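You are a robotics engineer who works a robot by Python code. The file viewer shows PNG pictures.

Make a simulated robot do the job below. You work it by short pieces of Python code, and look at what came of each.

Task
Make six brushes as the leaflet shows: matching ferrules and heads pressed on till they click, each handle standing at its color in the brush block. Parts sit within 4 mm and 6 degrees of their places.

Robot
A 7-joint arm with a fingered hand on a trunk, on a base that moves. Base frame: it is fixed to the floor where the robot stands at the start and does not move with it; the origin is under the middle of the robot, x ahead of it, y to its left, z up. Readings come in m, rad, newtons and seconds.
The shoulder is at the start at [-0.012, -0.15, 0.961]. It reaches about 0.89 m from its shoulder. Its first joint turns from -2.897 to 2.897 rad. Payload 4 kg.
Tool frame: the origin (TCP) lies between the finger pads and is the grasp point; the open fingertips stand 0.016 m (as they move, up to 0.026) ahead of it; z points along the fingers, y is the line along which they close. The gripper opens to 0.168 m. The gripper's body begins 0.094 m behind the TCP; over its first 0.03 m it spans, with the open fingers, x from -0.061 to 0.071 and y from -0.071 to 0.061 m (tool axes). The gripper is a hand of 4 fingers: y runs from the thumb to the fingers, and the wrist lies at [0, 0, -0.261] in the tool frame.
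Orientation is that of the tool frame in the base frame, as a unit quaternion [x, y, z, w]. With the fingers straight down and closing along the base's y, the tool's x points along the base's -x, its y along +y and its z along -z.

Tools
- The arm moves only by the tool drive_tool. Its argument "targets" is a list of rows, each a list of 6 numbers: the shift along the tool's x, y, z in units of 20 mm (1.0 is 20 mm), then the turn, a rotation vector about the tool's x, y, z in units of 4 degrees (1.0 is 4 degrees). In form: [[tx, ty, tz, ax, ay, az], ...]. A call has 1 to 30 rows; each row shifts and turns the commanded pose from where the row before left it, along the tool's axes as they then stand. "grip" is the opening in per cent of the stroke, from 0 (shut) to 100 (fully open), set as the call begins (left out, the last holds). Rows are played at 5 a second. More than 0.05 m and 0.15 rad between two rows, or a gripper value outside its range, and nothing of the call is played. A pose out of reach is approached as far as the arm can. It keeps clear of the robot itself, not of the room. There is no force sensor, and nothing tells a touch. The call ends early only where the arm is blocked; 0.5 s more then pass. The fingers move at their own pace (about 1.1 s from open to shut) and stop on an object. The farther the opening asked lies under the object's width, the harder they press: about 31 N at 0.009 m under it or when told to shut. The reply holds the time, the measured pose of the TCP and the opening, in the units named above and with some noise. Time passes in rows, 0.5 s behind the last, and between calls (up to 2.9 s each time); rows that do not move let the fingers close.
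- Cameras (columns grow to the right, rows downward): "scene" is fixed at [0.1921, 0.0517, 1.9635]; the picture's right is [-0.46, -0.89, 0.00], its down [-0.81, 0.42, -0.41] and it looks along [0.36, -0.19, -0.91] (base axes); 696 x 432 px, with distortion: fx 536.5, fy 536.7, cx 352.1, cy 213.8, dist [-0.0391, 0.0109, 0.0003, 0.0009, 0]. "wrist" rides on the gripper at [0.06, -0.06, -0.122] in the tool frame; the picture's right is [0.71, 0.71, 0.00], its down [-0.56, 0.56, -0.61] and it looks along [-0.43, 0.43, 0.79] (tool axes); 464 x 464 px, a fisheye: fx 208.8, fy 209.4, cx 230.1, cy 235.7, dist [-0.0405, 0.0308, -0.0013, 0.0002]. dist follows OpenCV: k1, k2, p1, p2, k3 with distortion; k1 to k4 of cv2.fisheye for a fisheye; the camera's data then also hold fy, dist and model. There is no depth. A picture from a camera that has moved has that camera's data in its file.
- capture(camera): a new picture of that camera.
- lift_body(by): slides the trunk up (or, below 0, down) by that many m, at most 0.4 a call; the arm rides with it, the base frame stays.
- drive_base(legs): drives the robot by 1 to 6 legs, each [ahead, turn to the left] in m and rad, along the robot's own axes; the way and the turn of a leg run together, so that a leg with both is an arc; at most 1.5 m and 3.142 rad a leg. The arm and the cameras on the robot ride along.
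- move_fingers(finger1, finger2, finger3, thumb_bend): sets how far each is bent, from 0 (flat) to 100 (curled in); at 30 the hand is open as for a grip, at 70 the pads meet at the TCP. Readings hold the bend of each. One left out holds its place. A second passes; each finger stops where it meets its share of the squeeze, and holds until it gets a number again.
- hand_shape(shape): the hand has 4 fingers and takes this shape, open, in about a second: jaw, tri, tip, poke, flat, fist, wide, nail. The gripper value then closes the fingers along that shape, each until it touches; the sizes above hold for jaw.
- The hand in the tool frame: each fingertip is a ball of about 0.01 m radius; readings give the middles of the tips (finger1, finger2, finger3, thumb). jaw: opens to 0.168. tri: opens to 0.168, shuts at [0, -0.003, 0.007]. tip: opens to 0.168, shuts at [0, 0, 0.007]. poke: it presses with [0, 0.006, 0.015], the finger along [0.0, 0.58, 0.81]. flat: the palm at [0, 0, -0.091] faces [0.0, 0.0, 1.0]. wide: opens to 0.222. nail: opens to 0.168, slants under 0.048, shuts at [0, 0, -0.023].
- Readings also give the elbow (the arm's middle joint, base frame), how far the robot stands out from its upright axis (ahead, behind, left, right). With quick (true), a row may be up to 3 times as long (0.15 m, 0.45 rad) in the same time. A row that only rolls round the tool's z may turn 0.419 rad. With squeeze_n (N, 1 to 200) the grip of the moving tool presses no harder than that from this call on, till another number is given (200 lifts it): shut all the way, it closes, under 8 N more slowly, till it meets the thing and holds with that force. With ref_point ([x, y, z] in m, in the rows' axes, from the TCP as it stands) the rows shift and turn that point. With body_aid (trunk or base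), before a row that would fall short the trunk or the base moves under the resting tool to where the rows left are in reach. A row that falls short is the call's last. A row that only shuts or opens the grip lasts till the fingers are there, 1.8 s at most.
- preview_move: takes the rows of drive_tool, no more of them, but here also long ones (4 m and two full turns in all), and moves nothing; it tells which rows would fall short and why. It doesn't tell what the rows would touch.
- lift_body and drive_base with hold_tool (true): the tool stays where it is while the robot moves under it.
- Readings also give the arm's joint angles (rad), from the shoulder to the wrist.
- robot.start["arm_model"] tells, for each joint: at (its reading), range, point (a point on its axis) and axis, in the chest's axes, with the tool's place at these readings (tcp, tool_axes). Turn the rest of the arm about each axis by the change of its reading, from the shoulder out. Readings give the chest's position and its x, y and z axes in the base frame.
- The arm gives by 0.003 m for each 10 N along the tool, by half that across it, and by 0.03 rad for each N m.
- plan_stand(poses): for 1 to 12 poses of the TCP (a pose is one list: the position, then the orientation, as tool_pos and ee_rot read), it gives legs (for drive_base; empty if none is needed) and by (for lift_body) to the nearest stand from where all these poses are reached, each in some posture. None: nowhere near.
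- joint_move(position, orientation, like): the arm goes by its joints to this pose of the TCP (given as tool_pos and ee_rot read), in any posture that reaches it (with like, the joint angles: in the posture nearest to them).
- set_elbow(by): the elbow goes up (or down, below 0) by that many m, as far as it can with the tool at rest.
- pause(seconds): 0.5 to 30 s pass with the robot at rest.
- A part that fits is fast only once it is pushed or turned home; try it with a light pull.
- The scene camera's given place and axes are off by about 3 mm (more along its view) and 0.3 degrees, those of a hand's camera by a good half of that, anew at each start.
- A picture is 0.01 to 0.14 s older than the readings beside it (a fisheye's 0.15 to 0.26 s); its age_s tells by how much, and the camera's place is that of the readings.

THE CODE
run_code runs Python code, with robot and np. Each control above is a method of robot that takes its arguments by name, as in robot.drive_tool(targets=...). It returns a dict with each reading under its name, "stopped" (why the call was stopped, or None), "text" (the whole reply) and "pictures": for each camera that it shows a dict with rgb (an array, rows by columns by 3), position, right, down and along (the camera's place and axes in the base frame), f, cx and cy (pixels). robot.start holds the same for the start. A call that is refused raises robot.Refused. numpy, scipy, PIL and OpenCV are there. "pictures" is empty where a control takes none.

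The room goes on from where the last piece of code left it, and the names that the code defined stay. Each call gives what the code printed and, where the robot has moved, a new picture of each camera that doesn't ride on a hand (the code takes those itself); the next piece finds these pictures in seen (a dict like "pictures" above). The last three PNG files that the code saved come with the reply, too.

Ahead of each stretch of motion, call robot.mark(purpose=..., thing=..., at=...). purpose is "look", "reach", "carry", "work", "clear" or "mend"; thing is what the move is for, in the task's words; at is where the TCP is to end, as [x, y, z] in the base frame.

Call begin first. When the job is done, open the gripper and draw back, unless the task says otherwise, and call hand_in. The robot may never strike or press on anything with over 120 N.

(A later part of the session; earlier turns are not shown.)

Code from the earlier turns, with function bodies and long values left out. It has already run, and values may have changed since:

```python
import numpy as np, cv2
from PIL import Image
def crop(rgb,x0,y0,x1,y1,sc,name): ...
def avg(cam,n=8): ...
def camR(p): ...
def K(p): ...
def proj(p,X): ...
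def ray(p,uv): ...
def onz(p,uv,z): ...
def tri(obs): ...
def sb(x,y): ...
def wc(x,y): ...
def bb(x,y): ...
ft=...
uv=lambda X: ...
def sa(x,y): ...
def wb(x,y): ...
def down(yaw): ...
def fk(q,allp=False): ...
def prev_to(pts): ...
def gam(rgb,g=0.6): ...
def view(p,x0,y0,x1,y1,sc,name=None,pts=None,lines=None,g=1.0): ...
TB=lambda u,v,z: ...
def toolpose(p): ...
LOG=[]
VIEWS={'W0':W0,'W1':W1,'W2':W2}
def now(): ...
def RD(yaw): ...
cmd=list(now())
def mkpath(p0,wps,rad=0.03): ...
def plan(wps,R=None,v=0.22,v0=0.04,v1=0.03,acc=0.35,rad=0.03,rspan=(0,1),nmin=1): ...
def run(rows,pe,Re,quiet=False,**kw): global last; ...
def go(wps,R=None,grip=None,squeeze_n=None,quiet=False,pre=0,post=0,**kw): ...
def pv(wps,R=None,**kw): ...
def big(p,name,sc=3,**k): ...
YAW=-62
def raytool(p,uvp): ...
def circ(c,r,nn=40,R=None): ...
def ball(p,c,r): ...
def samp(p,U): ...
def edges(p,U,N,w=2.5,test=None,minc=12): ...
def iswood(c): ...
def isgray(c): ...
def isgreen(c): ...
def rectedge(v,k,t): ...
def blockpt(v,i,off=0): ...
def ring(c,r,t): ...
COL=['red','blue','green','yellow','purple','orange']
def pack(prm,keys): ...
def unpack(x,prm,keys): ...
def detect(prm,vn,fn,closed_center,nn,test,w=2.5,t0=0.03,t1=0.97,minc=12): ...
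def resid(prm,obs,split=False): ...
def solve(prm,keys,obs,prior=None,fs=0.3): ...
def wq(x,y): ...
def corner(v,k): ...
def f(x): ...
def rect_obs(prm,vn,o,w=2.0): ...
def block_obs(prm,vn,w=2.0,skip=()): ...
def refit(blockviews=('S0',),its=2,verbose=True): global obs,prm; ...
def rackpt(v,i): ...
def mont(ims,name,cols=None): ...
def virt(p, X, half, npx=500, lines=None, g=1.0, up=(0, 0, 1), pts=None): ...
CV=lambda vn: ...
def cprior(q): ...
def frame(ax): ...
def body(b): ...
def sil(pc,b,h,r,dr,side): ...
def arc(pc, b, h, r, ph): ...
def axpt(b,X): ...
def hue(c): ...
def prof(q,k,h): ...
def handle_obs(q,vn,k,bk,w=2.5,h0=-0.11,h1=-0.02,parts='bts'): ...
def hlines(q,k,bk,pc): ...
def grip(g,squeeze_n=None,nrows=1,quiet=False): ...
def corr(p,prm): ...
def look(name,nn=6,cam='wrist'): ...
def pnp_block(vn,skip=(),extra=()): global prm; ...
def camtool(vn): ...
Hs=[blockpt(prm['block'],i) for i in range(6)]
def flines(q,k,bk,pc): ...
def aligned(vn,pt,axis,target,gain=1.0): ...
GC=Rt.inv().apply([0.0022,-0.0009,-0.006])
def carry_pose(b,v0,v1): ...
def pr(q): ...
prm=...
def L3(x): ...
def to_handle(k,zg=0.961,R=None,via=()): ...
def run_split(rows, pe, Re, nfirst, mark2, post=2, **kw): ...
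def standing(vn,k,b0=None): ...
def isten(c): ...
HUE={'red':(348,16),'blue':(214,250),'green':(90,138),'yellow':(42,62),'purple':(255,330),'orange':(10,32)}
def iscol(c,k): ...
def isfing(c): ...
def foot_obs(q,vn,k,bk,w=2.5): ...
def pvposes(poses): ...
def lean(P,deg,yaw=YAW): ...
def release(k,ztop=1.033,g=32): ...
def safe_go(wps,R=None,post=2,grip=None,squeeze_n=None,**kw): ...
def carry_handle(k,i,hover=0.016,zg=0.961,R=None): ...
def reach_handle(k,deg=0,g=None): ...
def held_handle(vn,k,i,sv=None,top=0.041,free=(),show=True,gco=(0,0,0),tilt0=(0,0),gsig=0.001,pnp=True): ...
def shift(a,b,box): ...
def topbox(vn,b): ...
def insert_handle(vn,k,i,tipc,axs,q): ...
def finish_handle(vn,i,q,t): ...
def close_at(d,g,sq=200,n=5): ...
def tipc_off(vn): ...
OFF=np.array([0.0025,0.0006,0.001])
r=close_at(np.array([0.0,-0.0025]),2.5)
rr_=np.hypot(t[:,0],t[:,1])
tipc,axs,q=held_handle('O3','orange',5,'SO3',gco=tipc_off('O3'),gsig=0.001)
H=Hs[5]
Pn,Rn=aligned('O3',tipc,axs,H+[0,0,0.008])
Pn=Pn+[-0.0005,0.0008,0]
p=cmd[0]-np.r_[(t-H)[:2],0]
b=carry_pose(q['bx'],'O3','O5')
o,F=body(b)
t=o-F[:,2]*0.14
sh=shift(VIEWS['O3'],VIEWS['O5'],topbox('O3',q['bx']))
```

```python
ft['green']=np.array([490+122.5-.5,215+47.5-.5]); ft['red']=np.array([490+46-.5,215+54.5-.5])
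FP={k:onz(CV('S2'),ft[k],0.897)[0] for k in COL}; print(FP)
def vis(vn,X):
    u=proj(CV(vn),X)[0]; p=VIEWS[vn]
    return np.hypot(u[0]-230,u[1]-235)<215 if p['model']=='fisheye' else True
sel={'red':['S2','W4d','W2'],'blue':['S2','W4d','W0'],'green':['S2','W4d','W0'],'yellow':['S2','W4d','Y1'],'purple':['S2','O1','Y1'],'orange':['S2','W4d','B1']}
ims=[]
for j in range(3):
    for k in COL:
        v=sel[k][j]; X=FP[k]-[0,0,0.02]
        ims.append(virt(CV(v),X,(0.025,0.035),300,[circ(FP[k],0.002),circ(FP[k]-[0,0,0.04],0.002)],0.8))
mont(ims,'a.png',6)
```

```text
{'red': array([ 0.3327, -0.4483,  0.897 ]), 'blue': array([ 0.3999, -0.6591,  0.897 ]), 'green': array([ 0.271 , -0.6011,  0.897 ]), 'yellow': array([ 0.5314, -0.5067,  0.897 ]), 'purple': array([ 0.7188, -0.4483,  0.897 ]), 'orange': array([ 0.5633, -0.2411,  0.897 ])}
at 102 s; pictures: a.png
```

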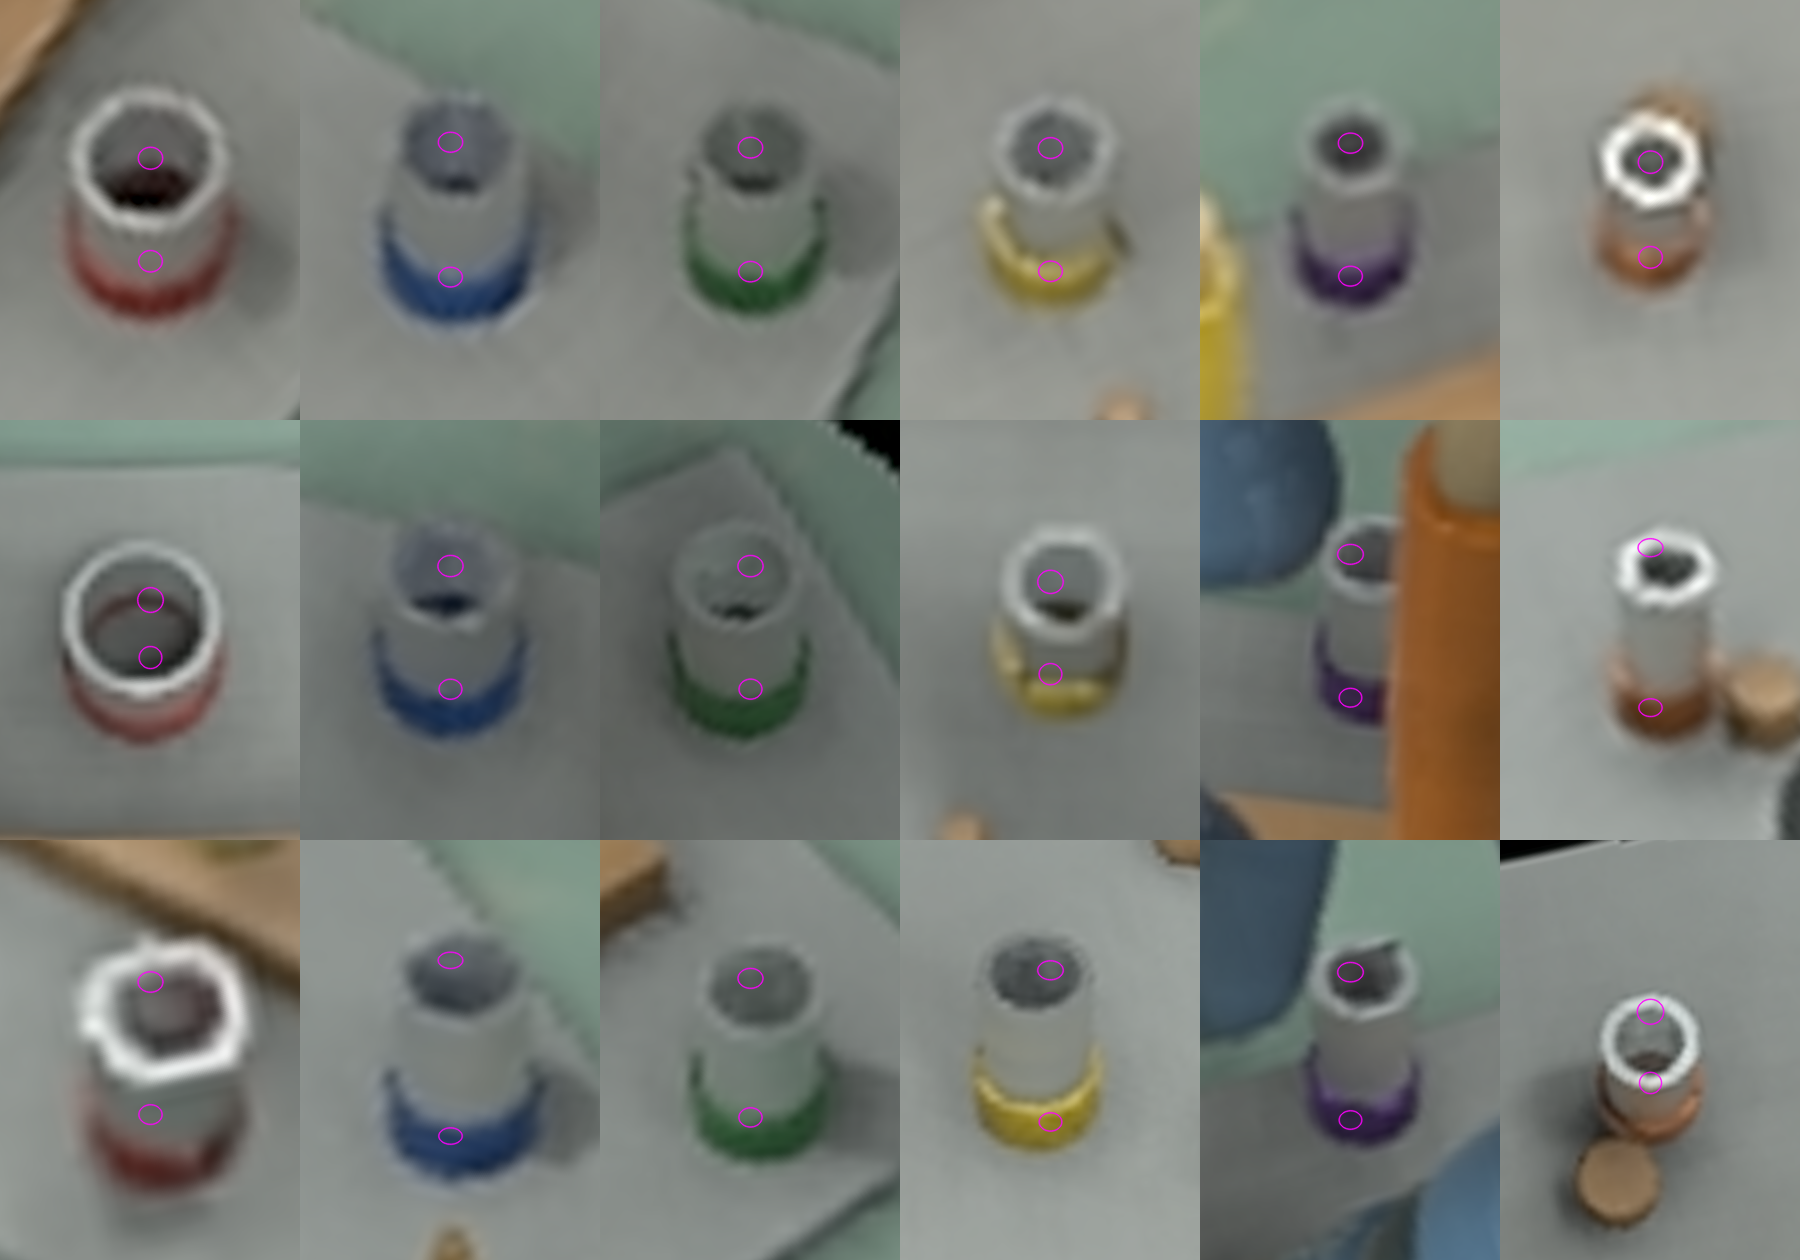

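```python
def iscol2(c,k):
    h=hue(c); a,b=HUE[k]; return (((h[:,0]-a)%360)<((b-a)%360))&(h[:,1]>0.28)
# ferrule body: reference point = middle of the bottom; F: [band r, body r, bore r, height, band height]
def fer_obs(q,vn,k,bk,w=2.5,parts='bio'):
    out=[]; pc=corr(VIEWS[vn],q); cen=lambda q,X: axpt(q[bk],X); Fk='F'+k
    if 'b' in parts:
        fn=lambda q,t: arc(pc,q[bk],0.0004,q[Fk][0],(t-.5)*np.pi)
        out.append(detect(q,vn,fn,cen,24,lambda ci,co: iscol2(ci,k)&(hue(co)[:,1]<0.25),w,minc=6)); out[-1]['name']=(vn,k,'bot')
    if 'i' in parts:
        fn=lambda q,t: arc(pc,q[bk],q[Fk][3],q[Fk][2],t*2*np.pi)
        out.append(detect(q,vn,fn,cen,30,lambda ci,co: (co.sum(1)>ci.sum(1)+12)&~isfing(ci)&~isfing(co),min(w,2.5),0,29/30,minc=5)); out[-1]['name']=(vn,k,'in')
    if 'o' in parts:
        fn=lambda q,t: arc(pc,q[bk],q[Fk][3],q[Fk][1],t*2*np.pi)
        out.append(detect(q,vn,fn,cen,30,lambda ci,co: (ci.sum(1)>co.sum(1)+20)&(hue(ci)[:,1]<0.15),min(w,2.0),0,29/30,minc=8)); out[-1]['name']=(vn,k,'out')
    return [o for o in out if len(o['t'])>=5]
def ferlines(q,k,bk,pc):
    b=q[bk]; F=q['F'+k]; a=np.linspace(0,2*np.pi,40); a2=np.linspace(-np.pi/2,np.pi/2,20)
    return [arc(pc,b,0.0004,F[0],a2),arc(pc,b,F[4],F[0],a2),arc(pc,b,F[3],F[1],a),arc(pc,b,F[3],F[2],a)]
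FV={'red':['S2','W4d'],'blue':['S2','W4d','W0'],'green':['S2','W4d','W0'],'yellow':['S2','W4d','W5','W6'],'purple':['S2'],'orange':['S2','W4d','W5']}
for i,k in enumerate(COL):
    rt=0.010-0.001*i; prm['F'+k]=np.array([rt+0.0035,rt+0.0025,rt+0.0003,0.037,0.008])
    X=onz(CV('S2'),ft[k],0.893)[0]; prm['c'+k]=np.array([X[0],X[1],0.856,0,0])
    F0=prm['F'+k].copy()
    for w in (3,2,2):
        ob=sum([fer_obs(prm,v,k,'c'+k,w) for v in FV[k]],[])
        prm,sd=solve(prm,['c'+k,'F'+k],ob,lambda q:np.r_[q['c'+k][3:]/0.001,(q['c'+k][2]-0.856)/0.002*0.3,(q['F'+k]-F0)/np.array([1,1,1,3,0.1])/1e-3*0.3])
    print(k,prm['c'+k][:3],(prm['F'+k]*1e3).round(1),'sd',(sd['c'+k][:3]*1e3).round(1),[(o['name'][0],o['name'][2],len(o['t'])) for o in ob])
ims=[]
for j in range(2):
    for k in COL:
        v=FV[k][min(j,len(FV[k])-1)]
        ims.append(virt(CV(v),prm['c'+k][:3]+[0,0,0.02],(0.022,0.03),300,ferlines(prm,k,'c'+k,CV(v)),0.8))
mont(ims,'a.png',6)
```

```text
red [ 0.3337 -0.4501  0.8582] [13.9 12.5 10.1 34.2  8. ] sd [0.  0.  0.4] [('S2', 'bot', 22), ('S2', 'in', 30), ('W4d', 'bot', 19), ('W4d', 'in', 29)]
blue [ 0.3998 -0.662   0.8568] [12.6 11.3  9.2 35.2  8. ] sd [0.1 0.1 0.3] [('S2', 'bot', 24), ('S2', 'in', 30), ('W4d', 'bot', 24), ('W4d', 'in', 24), ('W4d', 'out', 7), ('W0', 'bot', 24), ('W0', 'in', 30)]
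green [ 0.2709 -0.604   0.8564] [11.8 10.4  8.4 35.   8. ] sd [0.  0.1 0.2] [('S2', 'bot', 22), ('S2', 'in', 29), ('W4d', 'bot', 23), ('W4d', 'in', 15), ('W4d', 'out', 11), ('W0', 'bot', 24), ('W0', 'in', 30)]
yellow [ 0.5328 -0.5093  0.8568] [10.9  9.5  7.2 35.2  8. ] sd [0.  0.  0.5] [('S2', 'bot', 11), ('S2', 'in', 30), ('W4d', 'bot', 9), ('W4d', 'in', 28), ('W5', 'in', 27), ('W6', 'bot', 9), ('W6', 'in', 30), ('W6', 'out', 6)]
purple [ 0.7213 -0.4509  0.856 ] [ 9.6  8.5  5.7 35.   8. ] sd [0.2 0.2 0.5] [('S2', 'bot', 24), ('S2', 'in', 30)]
orange [ 0.5654 -0.2426  0.8578] [ 8.9  7.5  4.7 34.5  8. ] sd [0.1 0.1 0.2] [('S2', 'bot', 24), ('S2', 'in', 28), ('W4d', 'bot', 21), ('W4d', 'in', 30), ('W5', 'bot', 16)]
at 102 s; pictures: a.png
```

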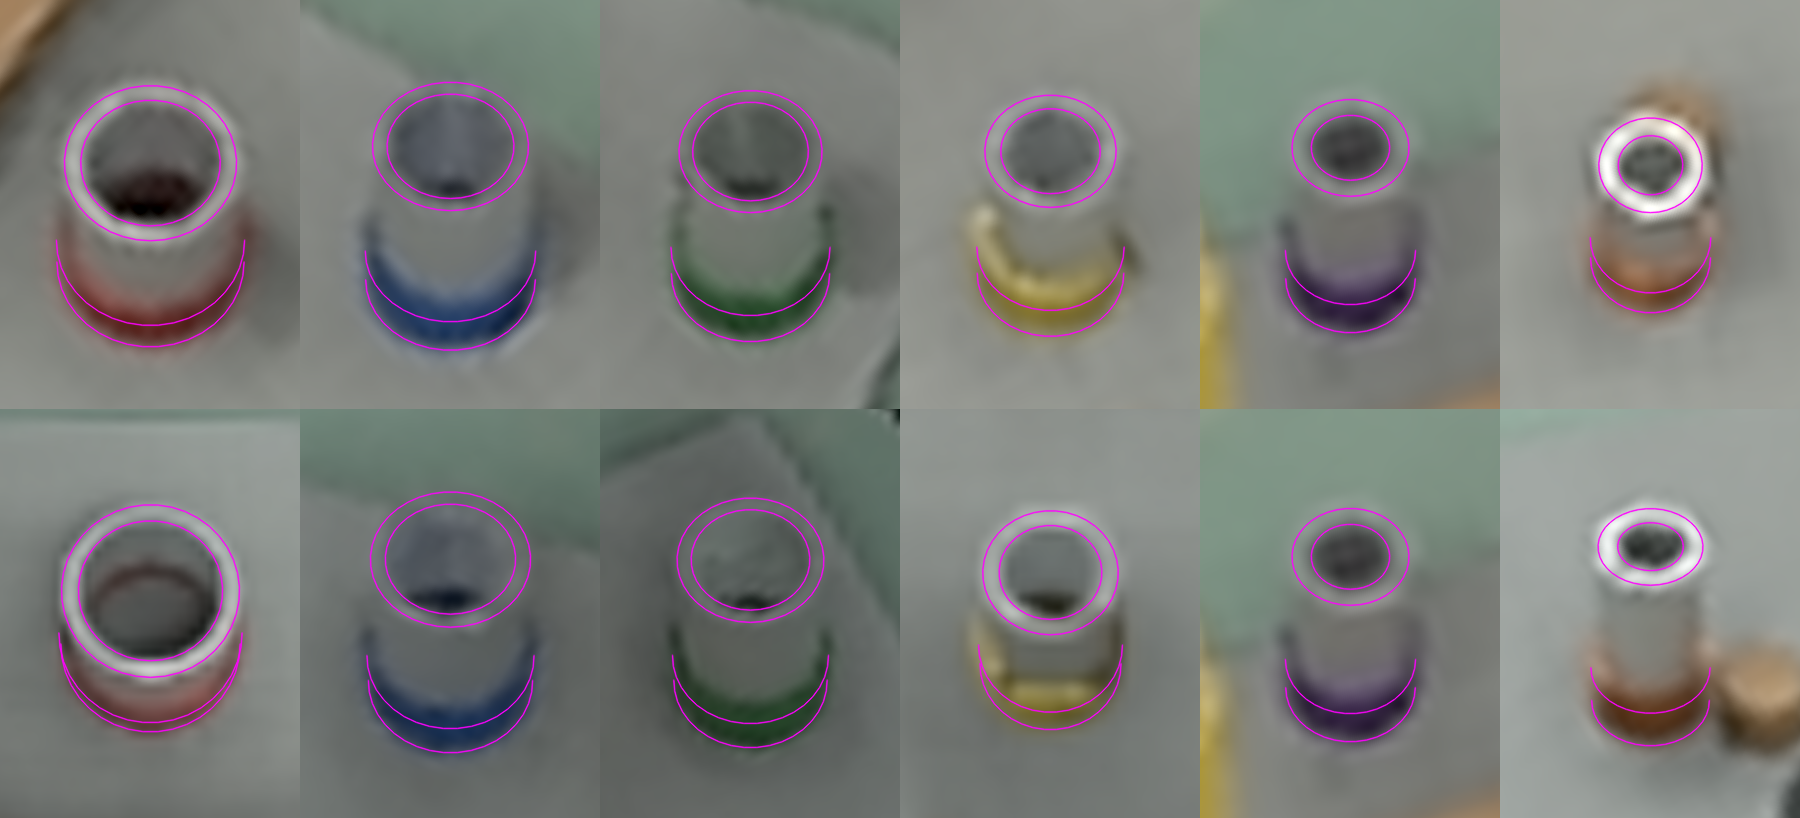

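```python
HR=['purple','green','blue','yellow','red','orange']
HP={k:rackpt(prm['hrack'],i) for i,k in enumerate(HR)}; print(HP)
ims=[]
for v in ('S2','W0','W4d','W1'):
    for k in COL:
        c=HP[k]; pc=CV(v); d=c-pc['position']; side=np.cross(d,[0,0,1]); side/=np.linalg.norm(side)
        pts=[c+[0,0,z] for z in np.arange(0,0.061,0.01)]+[c+side*s_ for s_ in (-0.02,-0.01,0.01,0.02)]
        ims.append(virt(pc,c+[0,0,0.025],(0.03,0.04),300,None,0.7,pts=np.array(pts)))
mont(ims,'a.png',6)
```

```text
{'purple': array([ 0.4634, -0.2174,  0.8712]), 'green': array([ 0.4388, -0.2941,  0.8712]), 'blue': array([ 0.4142, -0.3707,  0.8712]), 'yellow': array([ 0.3896, -0.4474,  0.8712]), 'red': array([ 0.365 , -0.524 ,  0.8712]), 'orange': array([ 0.3404, -0.6007,  0.8712])}
at 102 s; pictures: a.png
```

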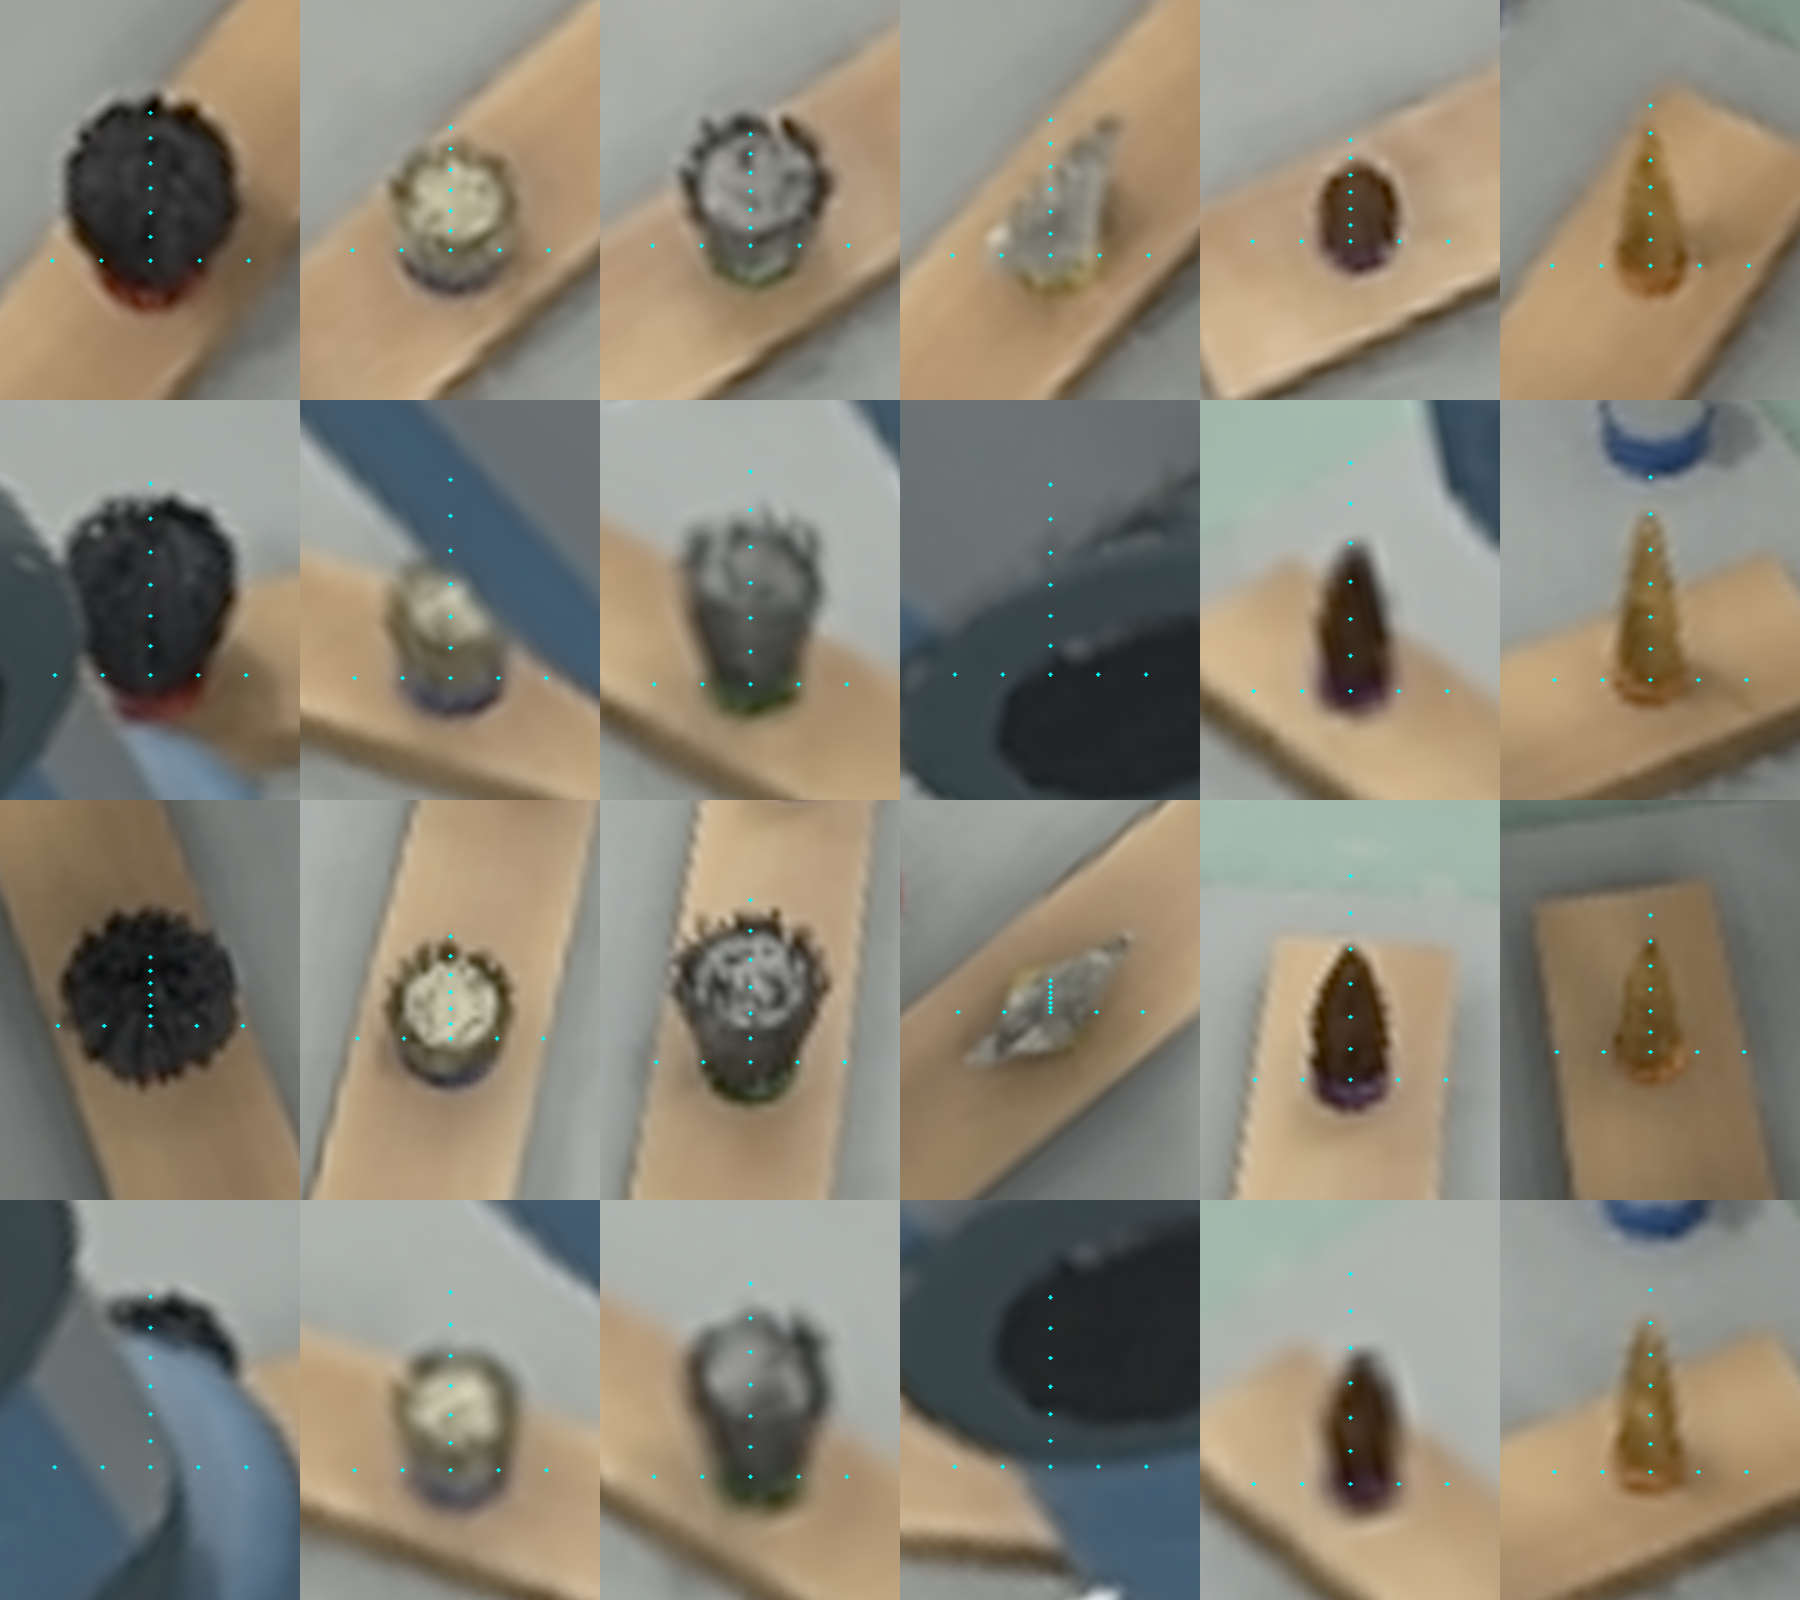

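```python
for i,k in enumerate(COL):
    rt=0.010-0.001*i; prm['F'+k]=np.array([rt+0.0038,rt+0.0024,rt+0.0002,0.035,0.012]); prm['c'+k][2]=0.857
release('orange handle',g=26)
def reach_fer(k,wps_mid,g,yaw=YAW,zg=0.887,zh=0.955):
    p=cmd[0]; G=np.r_[prm['c'+k][:2],zg]-OFF
    robot.mark(purpose='reach',thing=k+' ferrule',at=L3(G))
    wps=[[p[0]-0.01,p[1]-0.03,p[2]+0.012]]+list(wps_mid)+[np.r_[G[:2],zh],G]
    safe_go(wps,RD(yaw),rad=[0.02]+[0.10]*len(wps_mid)+[0.025],rspan=(0.05,0.75),v=0.24,v1=0.02,acc=0.3,grip=g,post=2)
def standing_fer(vn,k,free=()):
    Pt,Rt=camtool(vn); gc=Pt+Rt.apply(GC)
    q=dict(prm); q['bx']=prm['c'+k].copy(); q['bx'][:2]=gc[:2]; F0=prm['F'+k]
    for w in (5,3,2):
        ob=fer_obs(q,vn,k,'bx',w,'b' if w>4 else 'bio')
        q,sd=solve(q,['bx']+list(free),ob,lambda q:np.r_[q['bx'][3:]/0.001,(q['bx'][2]-0.857)/0.001*0.5,(q['F'+k]-F0)/np.array([1,1,1,1,0.1])/1e-3*0.3])
    d=axpt(q['bx'],gc[None])[0]-gc
    print([(o_['name'][2],len(o_['t']),round(float(np.median(r)),2),round(float(np.std(r)),2)) for o_,r in zip(ob,resid(q,ob,True))],(q['F'+k]*1e3).round(1))
    print(q['bx'],'axis-gc mm',(d*1e3).round(2),'tcp-bottom',(Pt[2]-q['bx'][2]).round(4))
    mont([virt(CV(vn),q['bx'][:3]+[0,0,0.02],(0.04,0.045),700,L,0.7) for L in (ferlines(q,k,'bx',CV(vn)),None)],'a.png')
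    return d,q
reach_fer('red',[],26)
look('RF1'); look('SH',12,'scene'); d,q=standing_fer('RF1','red',free=['Fred'])
view(CV('SH'),130,225,335,310,8,'b.png');
```

```text
n 17 t 107.9 stop None pos [ 0.3296 -0.4509  0.8858] err mm [-1.6 -0.2 -0.2] rot err [-0.12 -0.16 -0.16] read-cam [2.3 0.3 0.8] w 0.0441
   q [1.815, -1.496, 0.288, 2.155, -0.002, 0.695, -1.072] chest z 1.1025 tips [[31.0, 0.3, 5.3], [-0.2, 30.5, 7.2], [-31.1, -0.4, 7.2], [-0.3, -31.3, 7.0]]
Traceback (most recent call last):
  File "code57", line 15, in standing_fer
    q,sd=solve(q,['bx']+list(free),ob,lambda q:np.r_[q['bx'][3:]/0.001,(q['bx'][2]-0.857)/0.001*0.5,(q['F'+k]-F0)/np.array([1,1,1,1,0.1])/1e-3*0.3])
         ~~~~~^^^^^^^^^^^^^^^^^^^^^^^^^^^^^^^^^^^^^^^^^^^^^^^^^^^^^^^^^^^^^^^^^^^^^^^^^^^^^^^^^^^^^^^^^^^^^^^^^^^^^^^^^^^^^^^^^^^^^^^^^^^^^^^^^^^^^^
  File "code14", line 21, in solve
    x0=pack(prm,keys); R=least_squares(f,x0,x_scale=1e-3,diff_step=None,max_nfev=40)
                         ~~~~~~~~~~~~~^^^^^^^^^^^^^^^^^^^^^^^^^^^^^^^^^^^^^^^^^^^^^^
  File "code14", line 19, in f
    q=unpack(x,prm,keys); r=resid(q,obs); r=np.sign(r)*fs*np.sqrt(np.log1p((r/fs)**2))
                            ~~~~~^^^^^^^
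  File "code14", line 16, in resid
    return r if split else np.concatenate(r)
                           ~~~~~~~~~~~~~~^^^
ValueError: need at least one array to concatenate
at 108 s; pictures: scene
```

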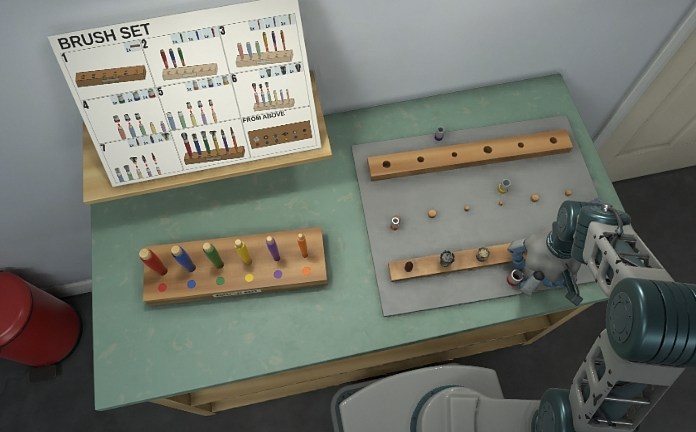

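```python
big(CV('RF1'),'a.png',g=0.8)
view(CV('SH'),470,220,600,320,10,'b.png',g=0.8,lines=ferlines(prm,'red','cred',CV('SH')));
```

```text
at 108 s; pictures: a.png, b.png
```

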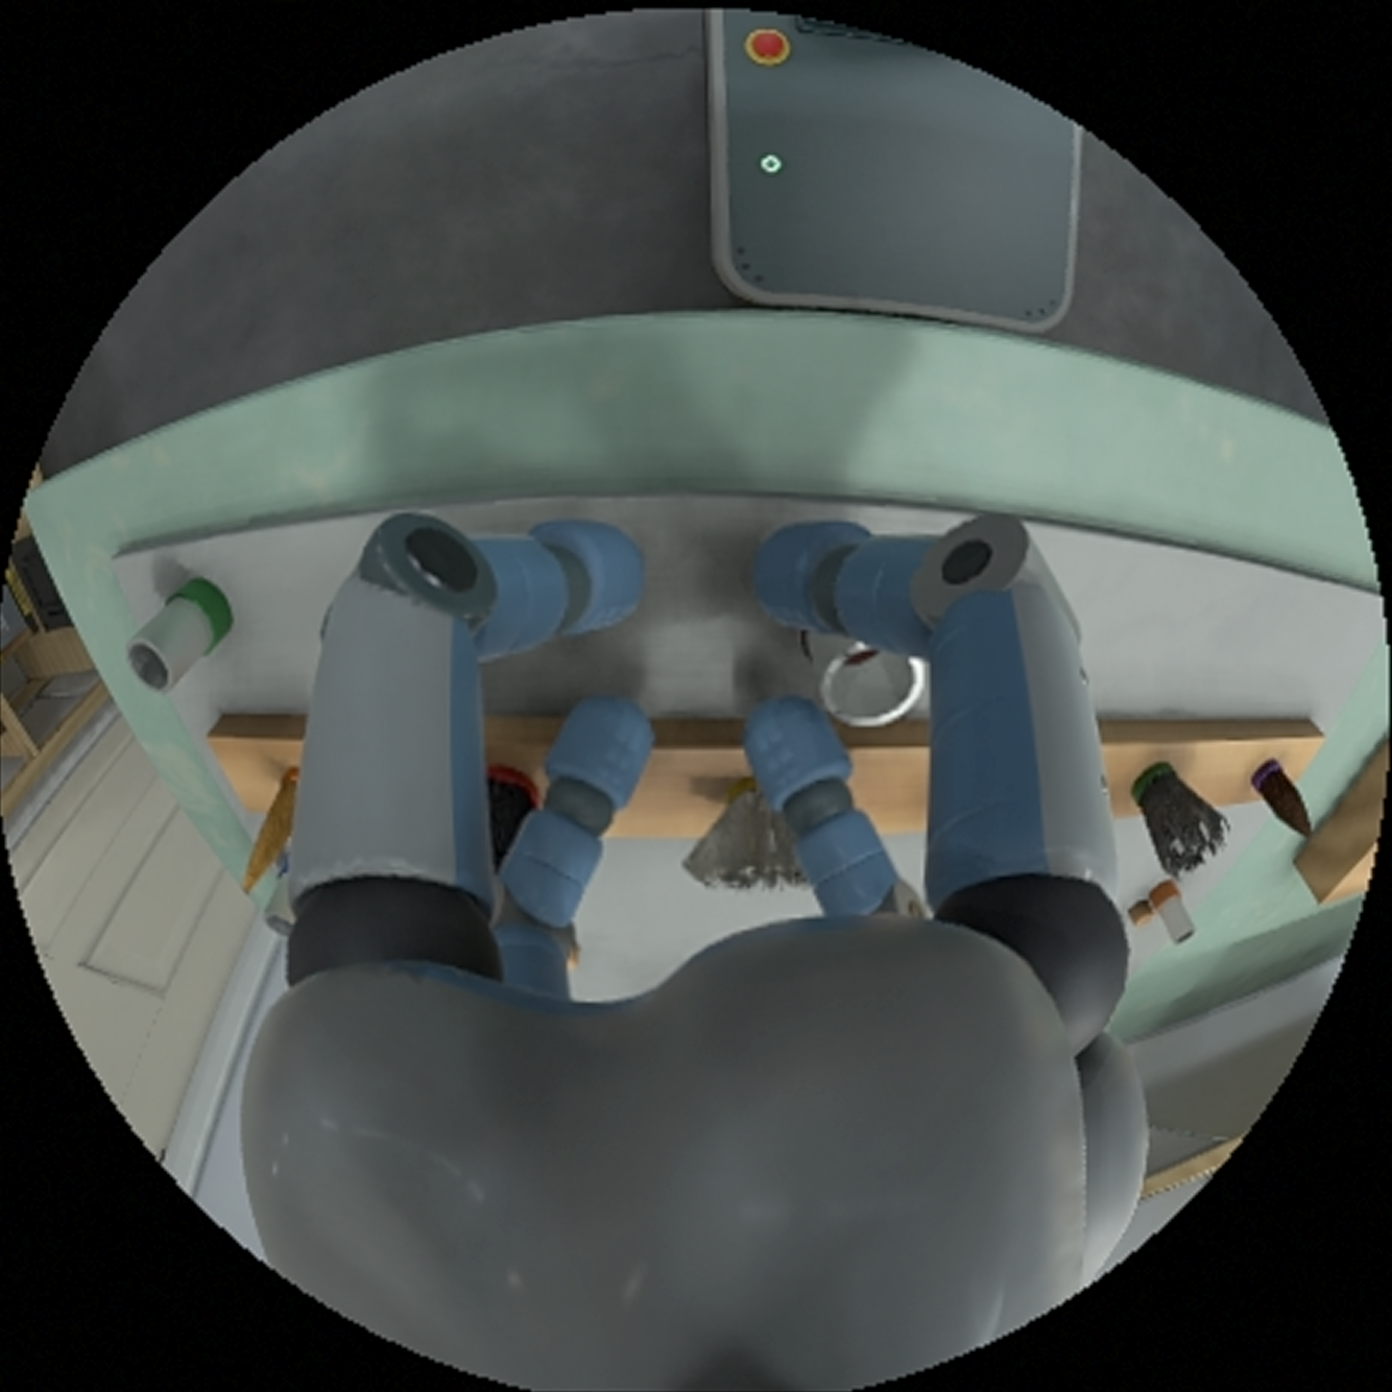

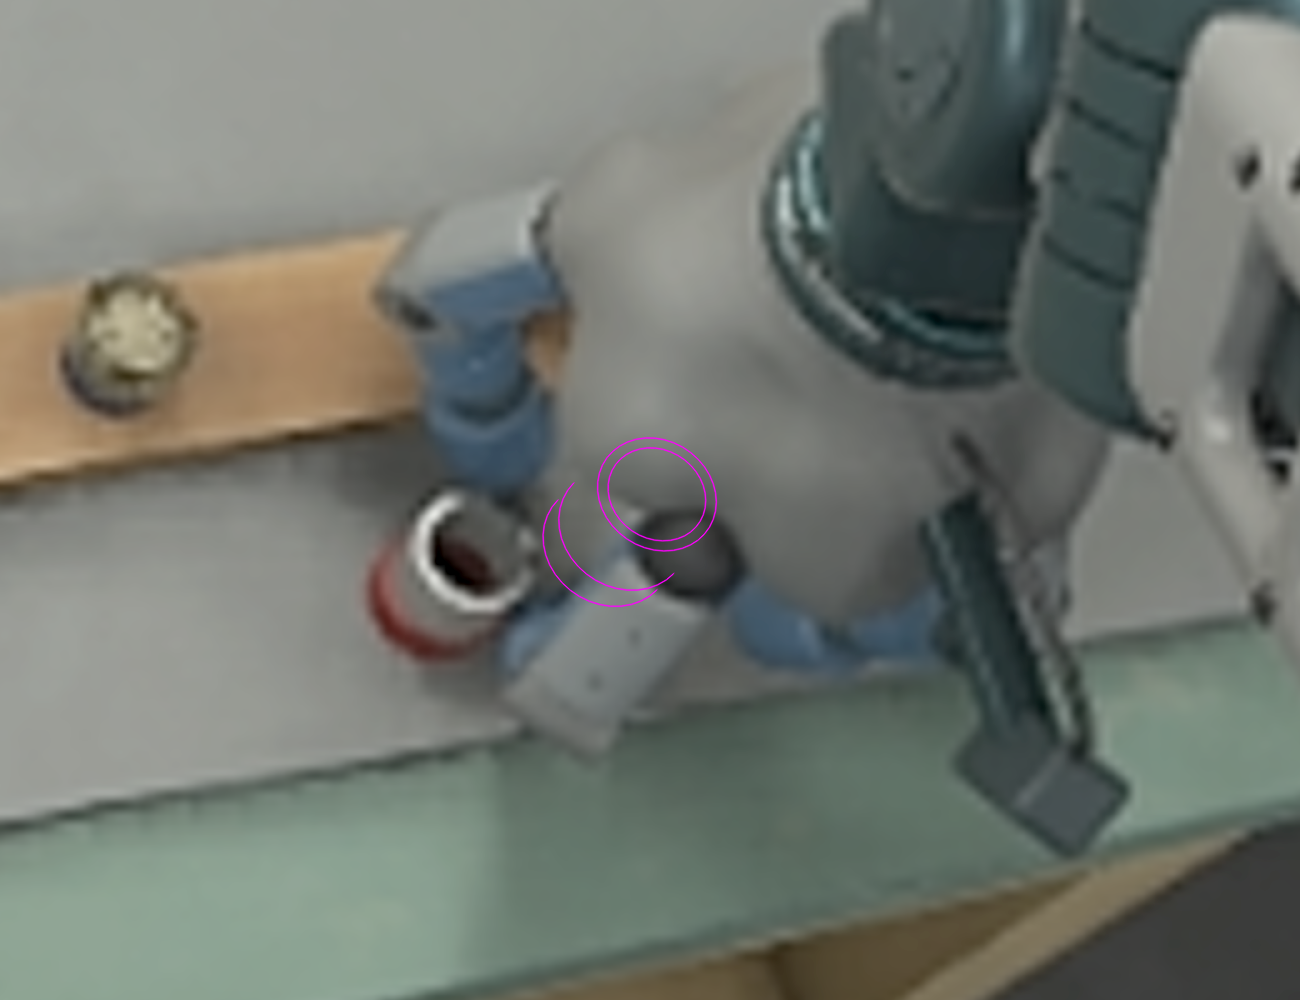

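```python
for r,p,R,pe,Re in LOG[-4:]: print(r['clock'],r['joint angles'],pe)
print(LOG[-1][0]['text'])
q=dict(prm); X=onz(CV('SH'),[470+47.0-.5,220+55.0-.5],0.892)[0]; q['bx']=np.r_[X[:2],0.857,0,0]
for w in (3,2):
    ob=fer_obs(q,'SH','red','bx',w); q,sd=solve(q,['bx'],ob,lambda q:np.r_[q['bx'][3:]/0.001,(q['bx'][2]-0.857)/0.0005])
print(q['bx'],q['bx'][:2]-prm['cred'][:2]); NEWRED=q['bx'].copy()
ims=[virt(CV('RF1'),HP[k]+[0,0,0.02],(0.035,0.04),300,[circ(HP[k]+[0,0,z],0.012-0.001*i) for z in (0,0.004)],0.7) for i,k in enumerate(COL)]
ims+=[virt(CV('SH'),HP[k]+[0,0,0.02],(0.035,0.04),300,[circ(HP[k]+[0,0,z],0.012-0.001*i) for z in (0,0.004)],0.7) for i,k in enumerate(COL)]
mont(ims,'a.png',6)
mont([virt(CV(v),NEWRED[:3]+[0,0,0.02],(0.04,0.045),600,ferlines(q,'red','bx',CV(v)),0.7) for v in ('RF1','SH')],'b.png')
```

```text
100.4 [1.443, -2.15, 0.981, 0.634, -0.382, 1.503, 0.332] [ 0.581  -0.0374  0.9808]
101.5 [1.503, -2.201, 1.059, 0.56, -0.363, 1.499, 0.305] [ 0.5814 -0.037   0.9602]
102.9 [1.208, -1.946, 0.757, 0.852, -0.41, 1.508, 0.391] [ 0.5814 -0.037   1.033 ]
107.9 [1.815, -1.496, 0.288, 2.155, -0.002, 0.695, -1.072] [ 0.3312 -0.4507  0.886 ]
clock: 107.9
tool_pos: [0.3319, -0.4506, 0.8866]
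ee_rot: [0.517, 0.856, 0.0, 0.002]
width: 0.0441
shape: jaw
bend: [60.0, 60.0, 60.0, 59.0]
fingertips: [[0.031, 0.0003, 0.0053], [-0.0002, 0.0305, 0.0072], [-0.0311, -0.0004, 0.0072], [-0.0003, -0.0313, 0.007]]
joint angles: [1.815, -1.496, 0.288, 2.155, -0.002, 0.695, -1.072]
elbow: [0.1536, -0.3343, 1.342]
joints allow a turn about the tool's z of: [4.014, -1.92]
trunk travel left (down, up): [-0.588, 0.002]
robot x, y, heading: [0.088, -0.1109, -0.263]
stands out: [0.39, 0.262, 0.267, 0.326]
chest position: [0.0877, -0.1133, 1.1025]
chest axes: [[0.9643, -0.2647, -0.0001], [0.2647, 0.9643, 0.0001], [0.0001, -0.0001, 1.0]]
[ 0.3407 -0.4096  0.857  -0.     -0.    ] [0.007  0.0405]
at 108 s; pictures: a.png, b.png
```

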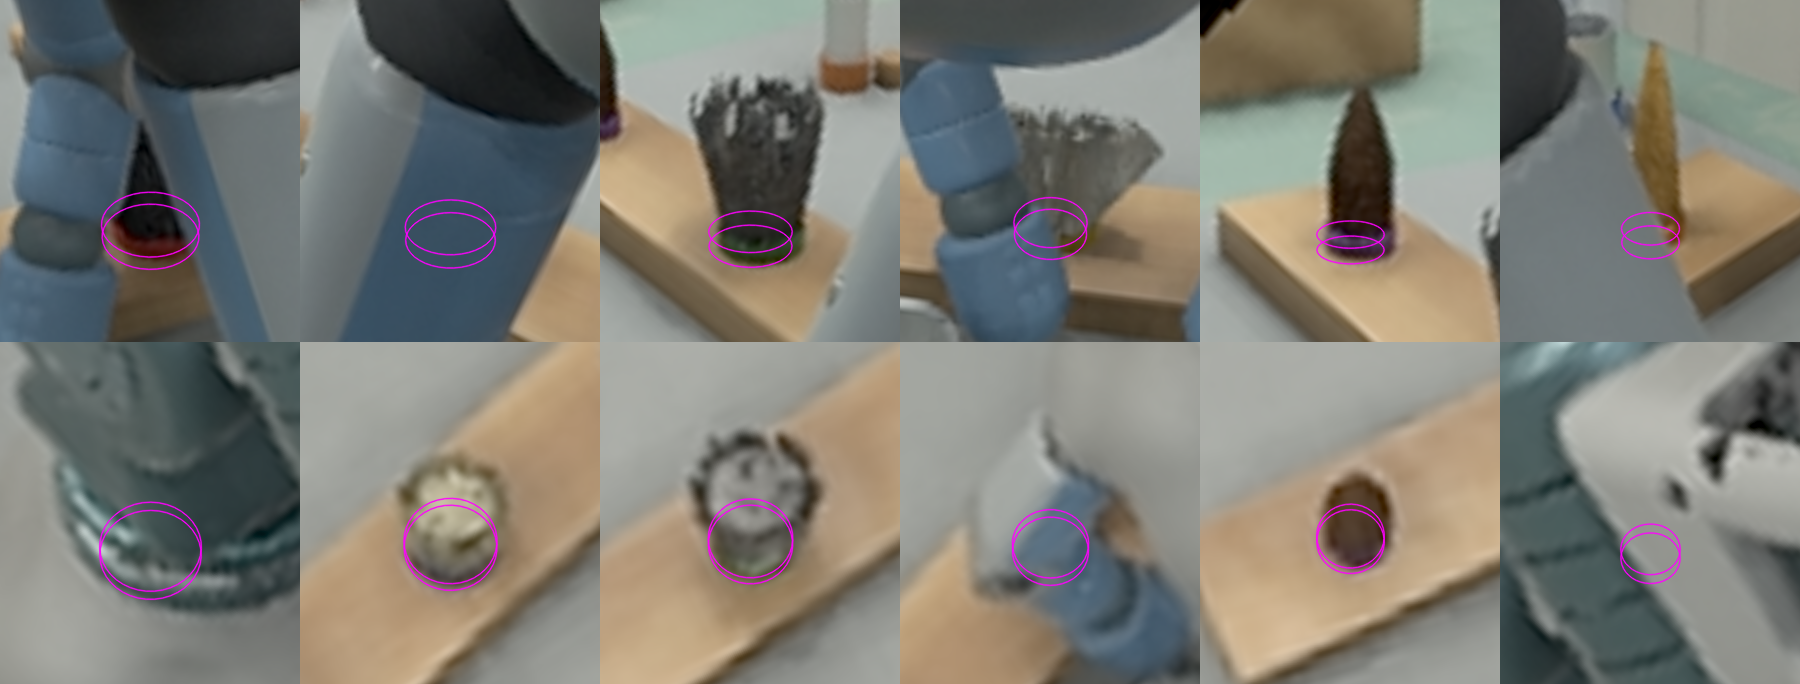

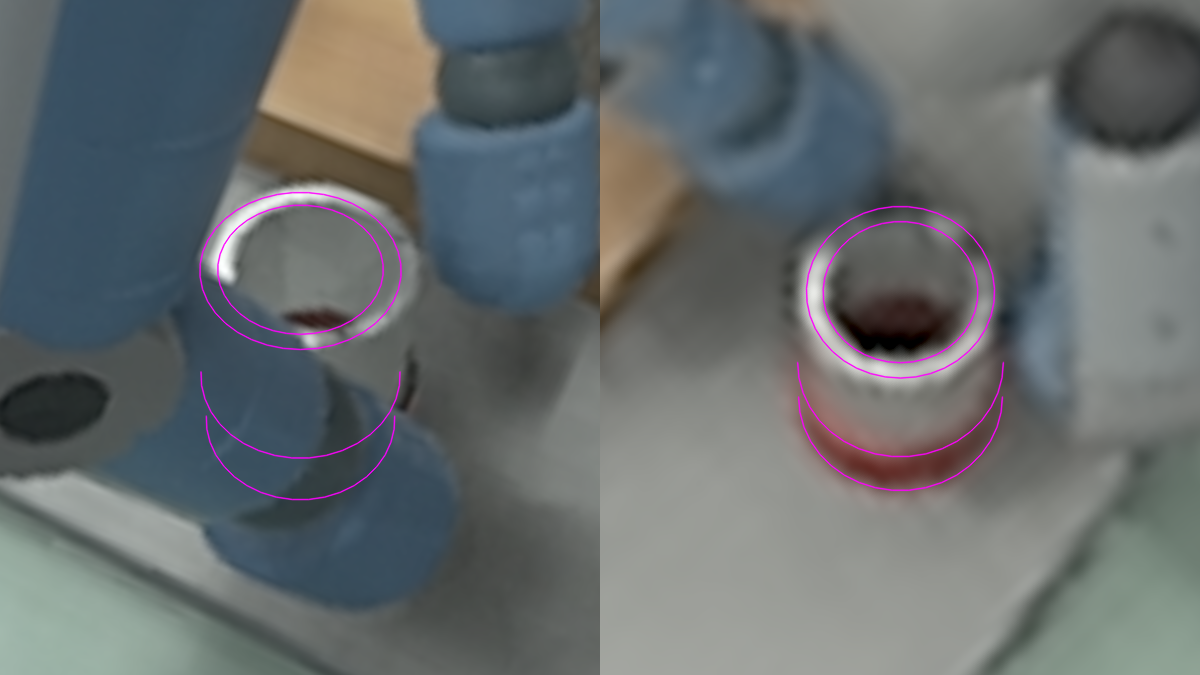

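```python
prm['cred']=NEWRED.copy(); prm['cred'][3:]=0
p=cmd[0]; G=np.r_[prm['cred'][:2],0.887]-OFF
robot.mark(purpose='mend',thing='red ferrule',at=L3(G))
safe_go([p+[0,-0.001,0.04],np.r_[G[:2],0.926],G],RD(YAW),rad=[0.012,0.012],v=0.08,v0=0.02,v1=0.02,acc=0.25,post=2)
look('RF1'); d,q=standing_fer('RF1','red',free=['Fred'])
```

```text
n 10 t 109.9 stop None pos [ 0.3371 -0.4105  0.8865] err mm [-1.1 -0.3  0.5] rot err [-0.03 -0.17 -0.21] read-cam [ 0.9 -0.8 -0.7] w 0.0441
   q [1.759, -1.564, 0.222, 2.251, -0.002, 0.663, -0.949] chest z 1.1025 tips [[31.0, 0.3, 5.3], [-0.2, 30.5, 7.2], [-31.1, -0.4, 7.2], [-0.3, -31.3, 7.0]]
[('bot', 24, 0.01, 0.44), ('in', 20, 0.02, 0.28), ('out', 20, -0.03, 0.38)] [13.8 12.7 10.5 35.2 12. ]
[ 0.3414 -0.411   0.857   0.      0.    ] axis-gc mm [ 2.04  0.38 -0.  ] tcp-bottom 0.0295
at 110 s; pictures: scene, a.png
```

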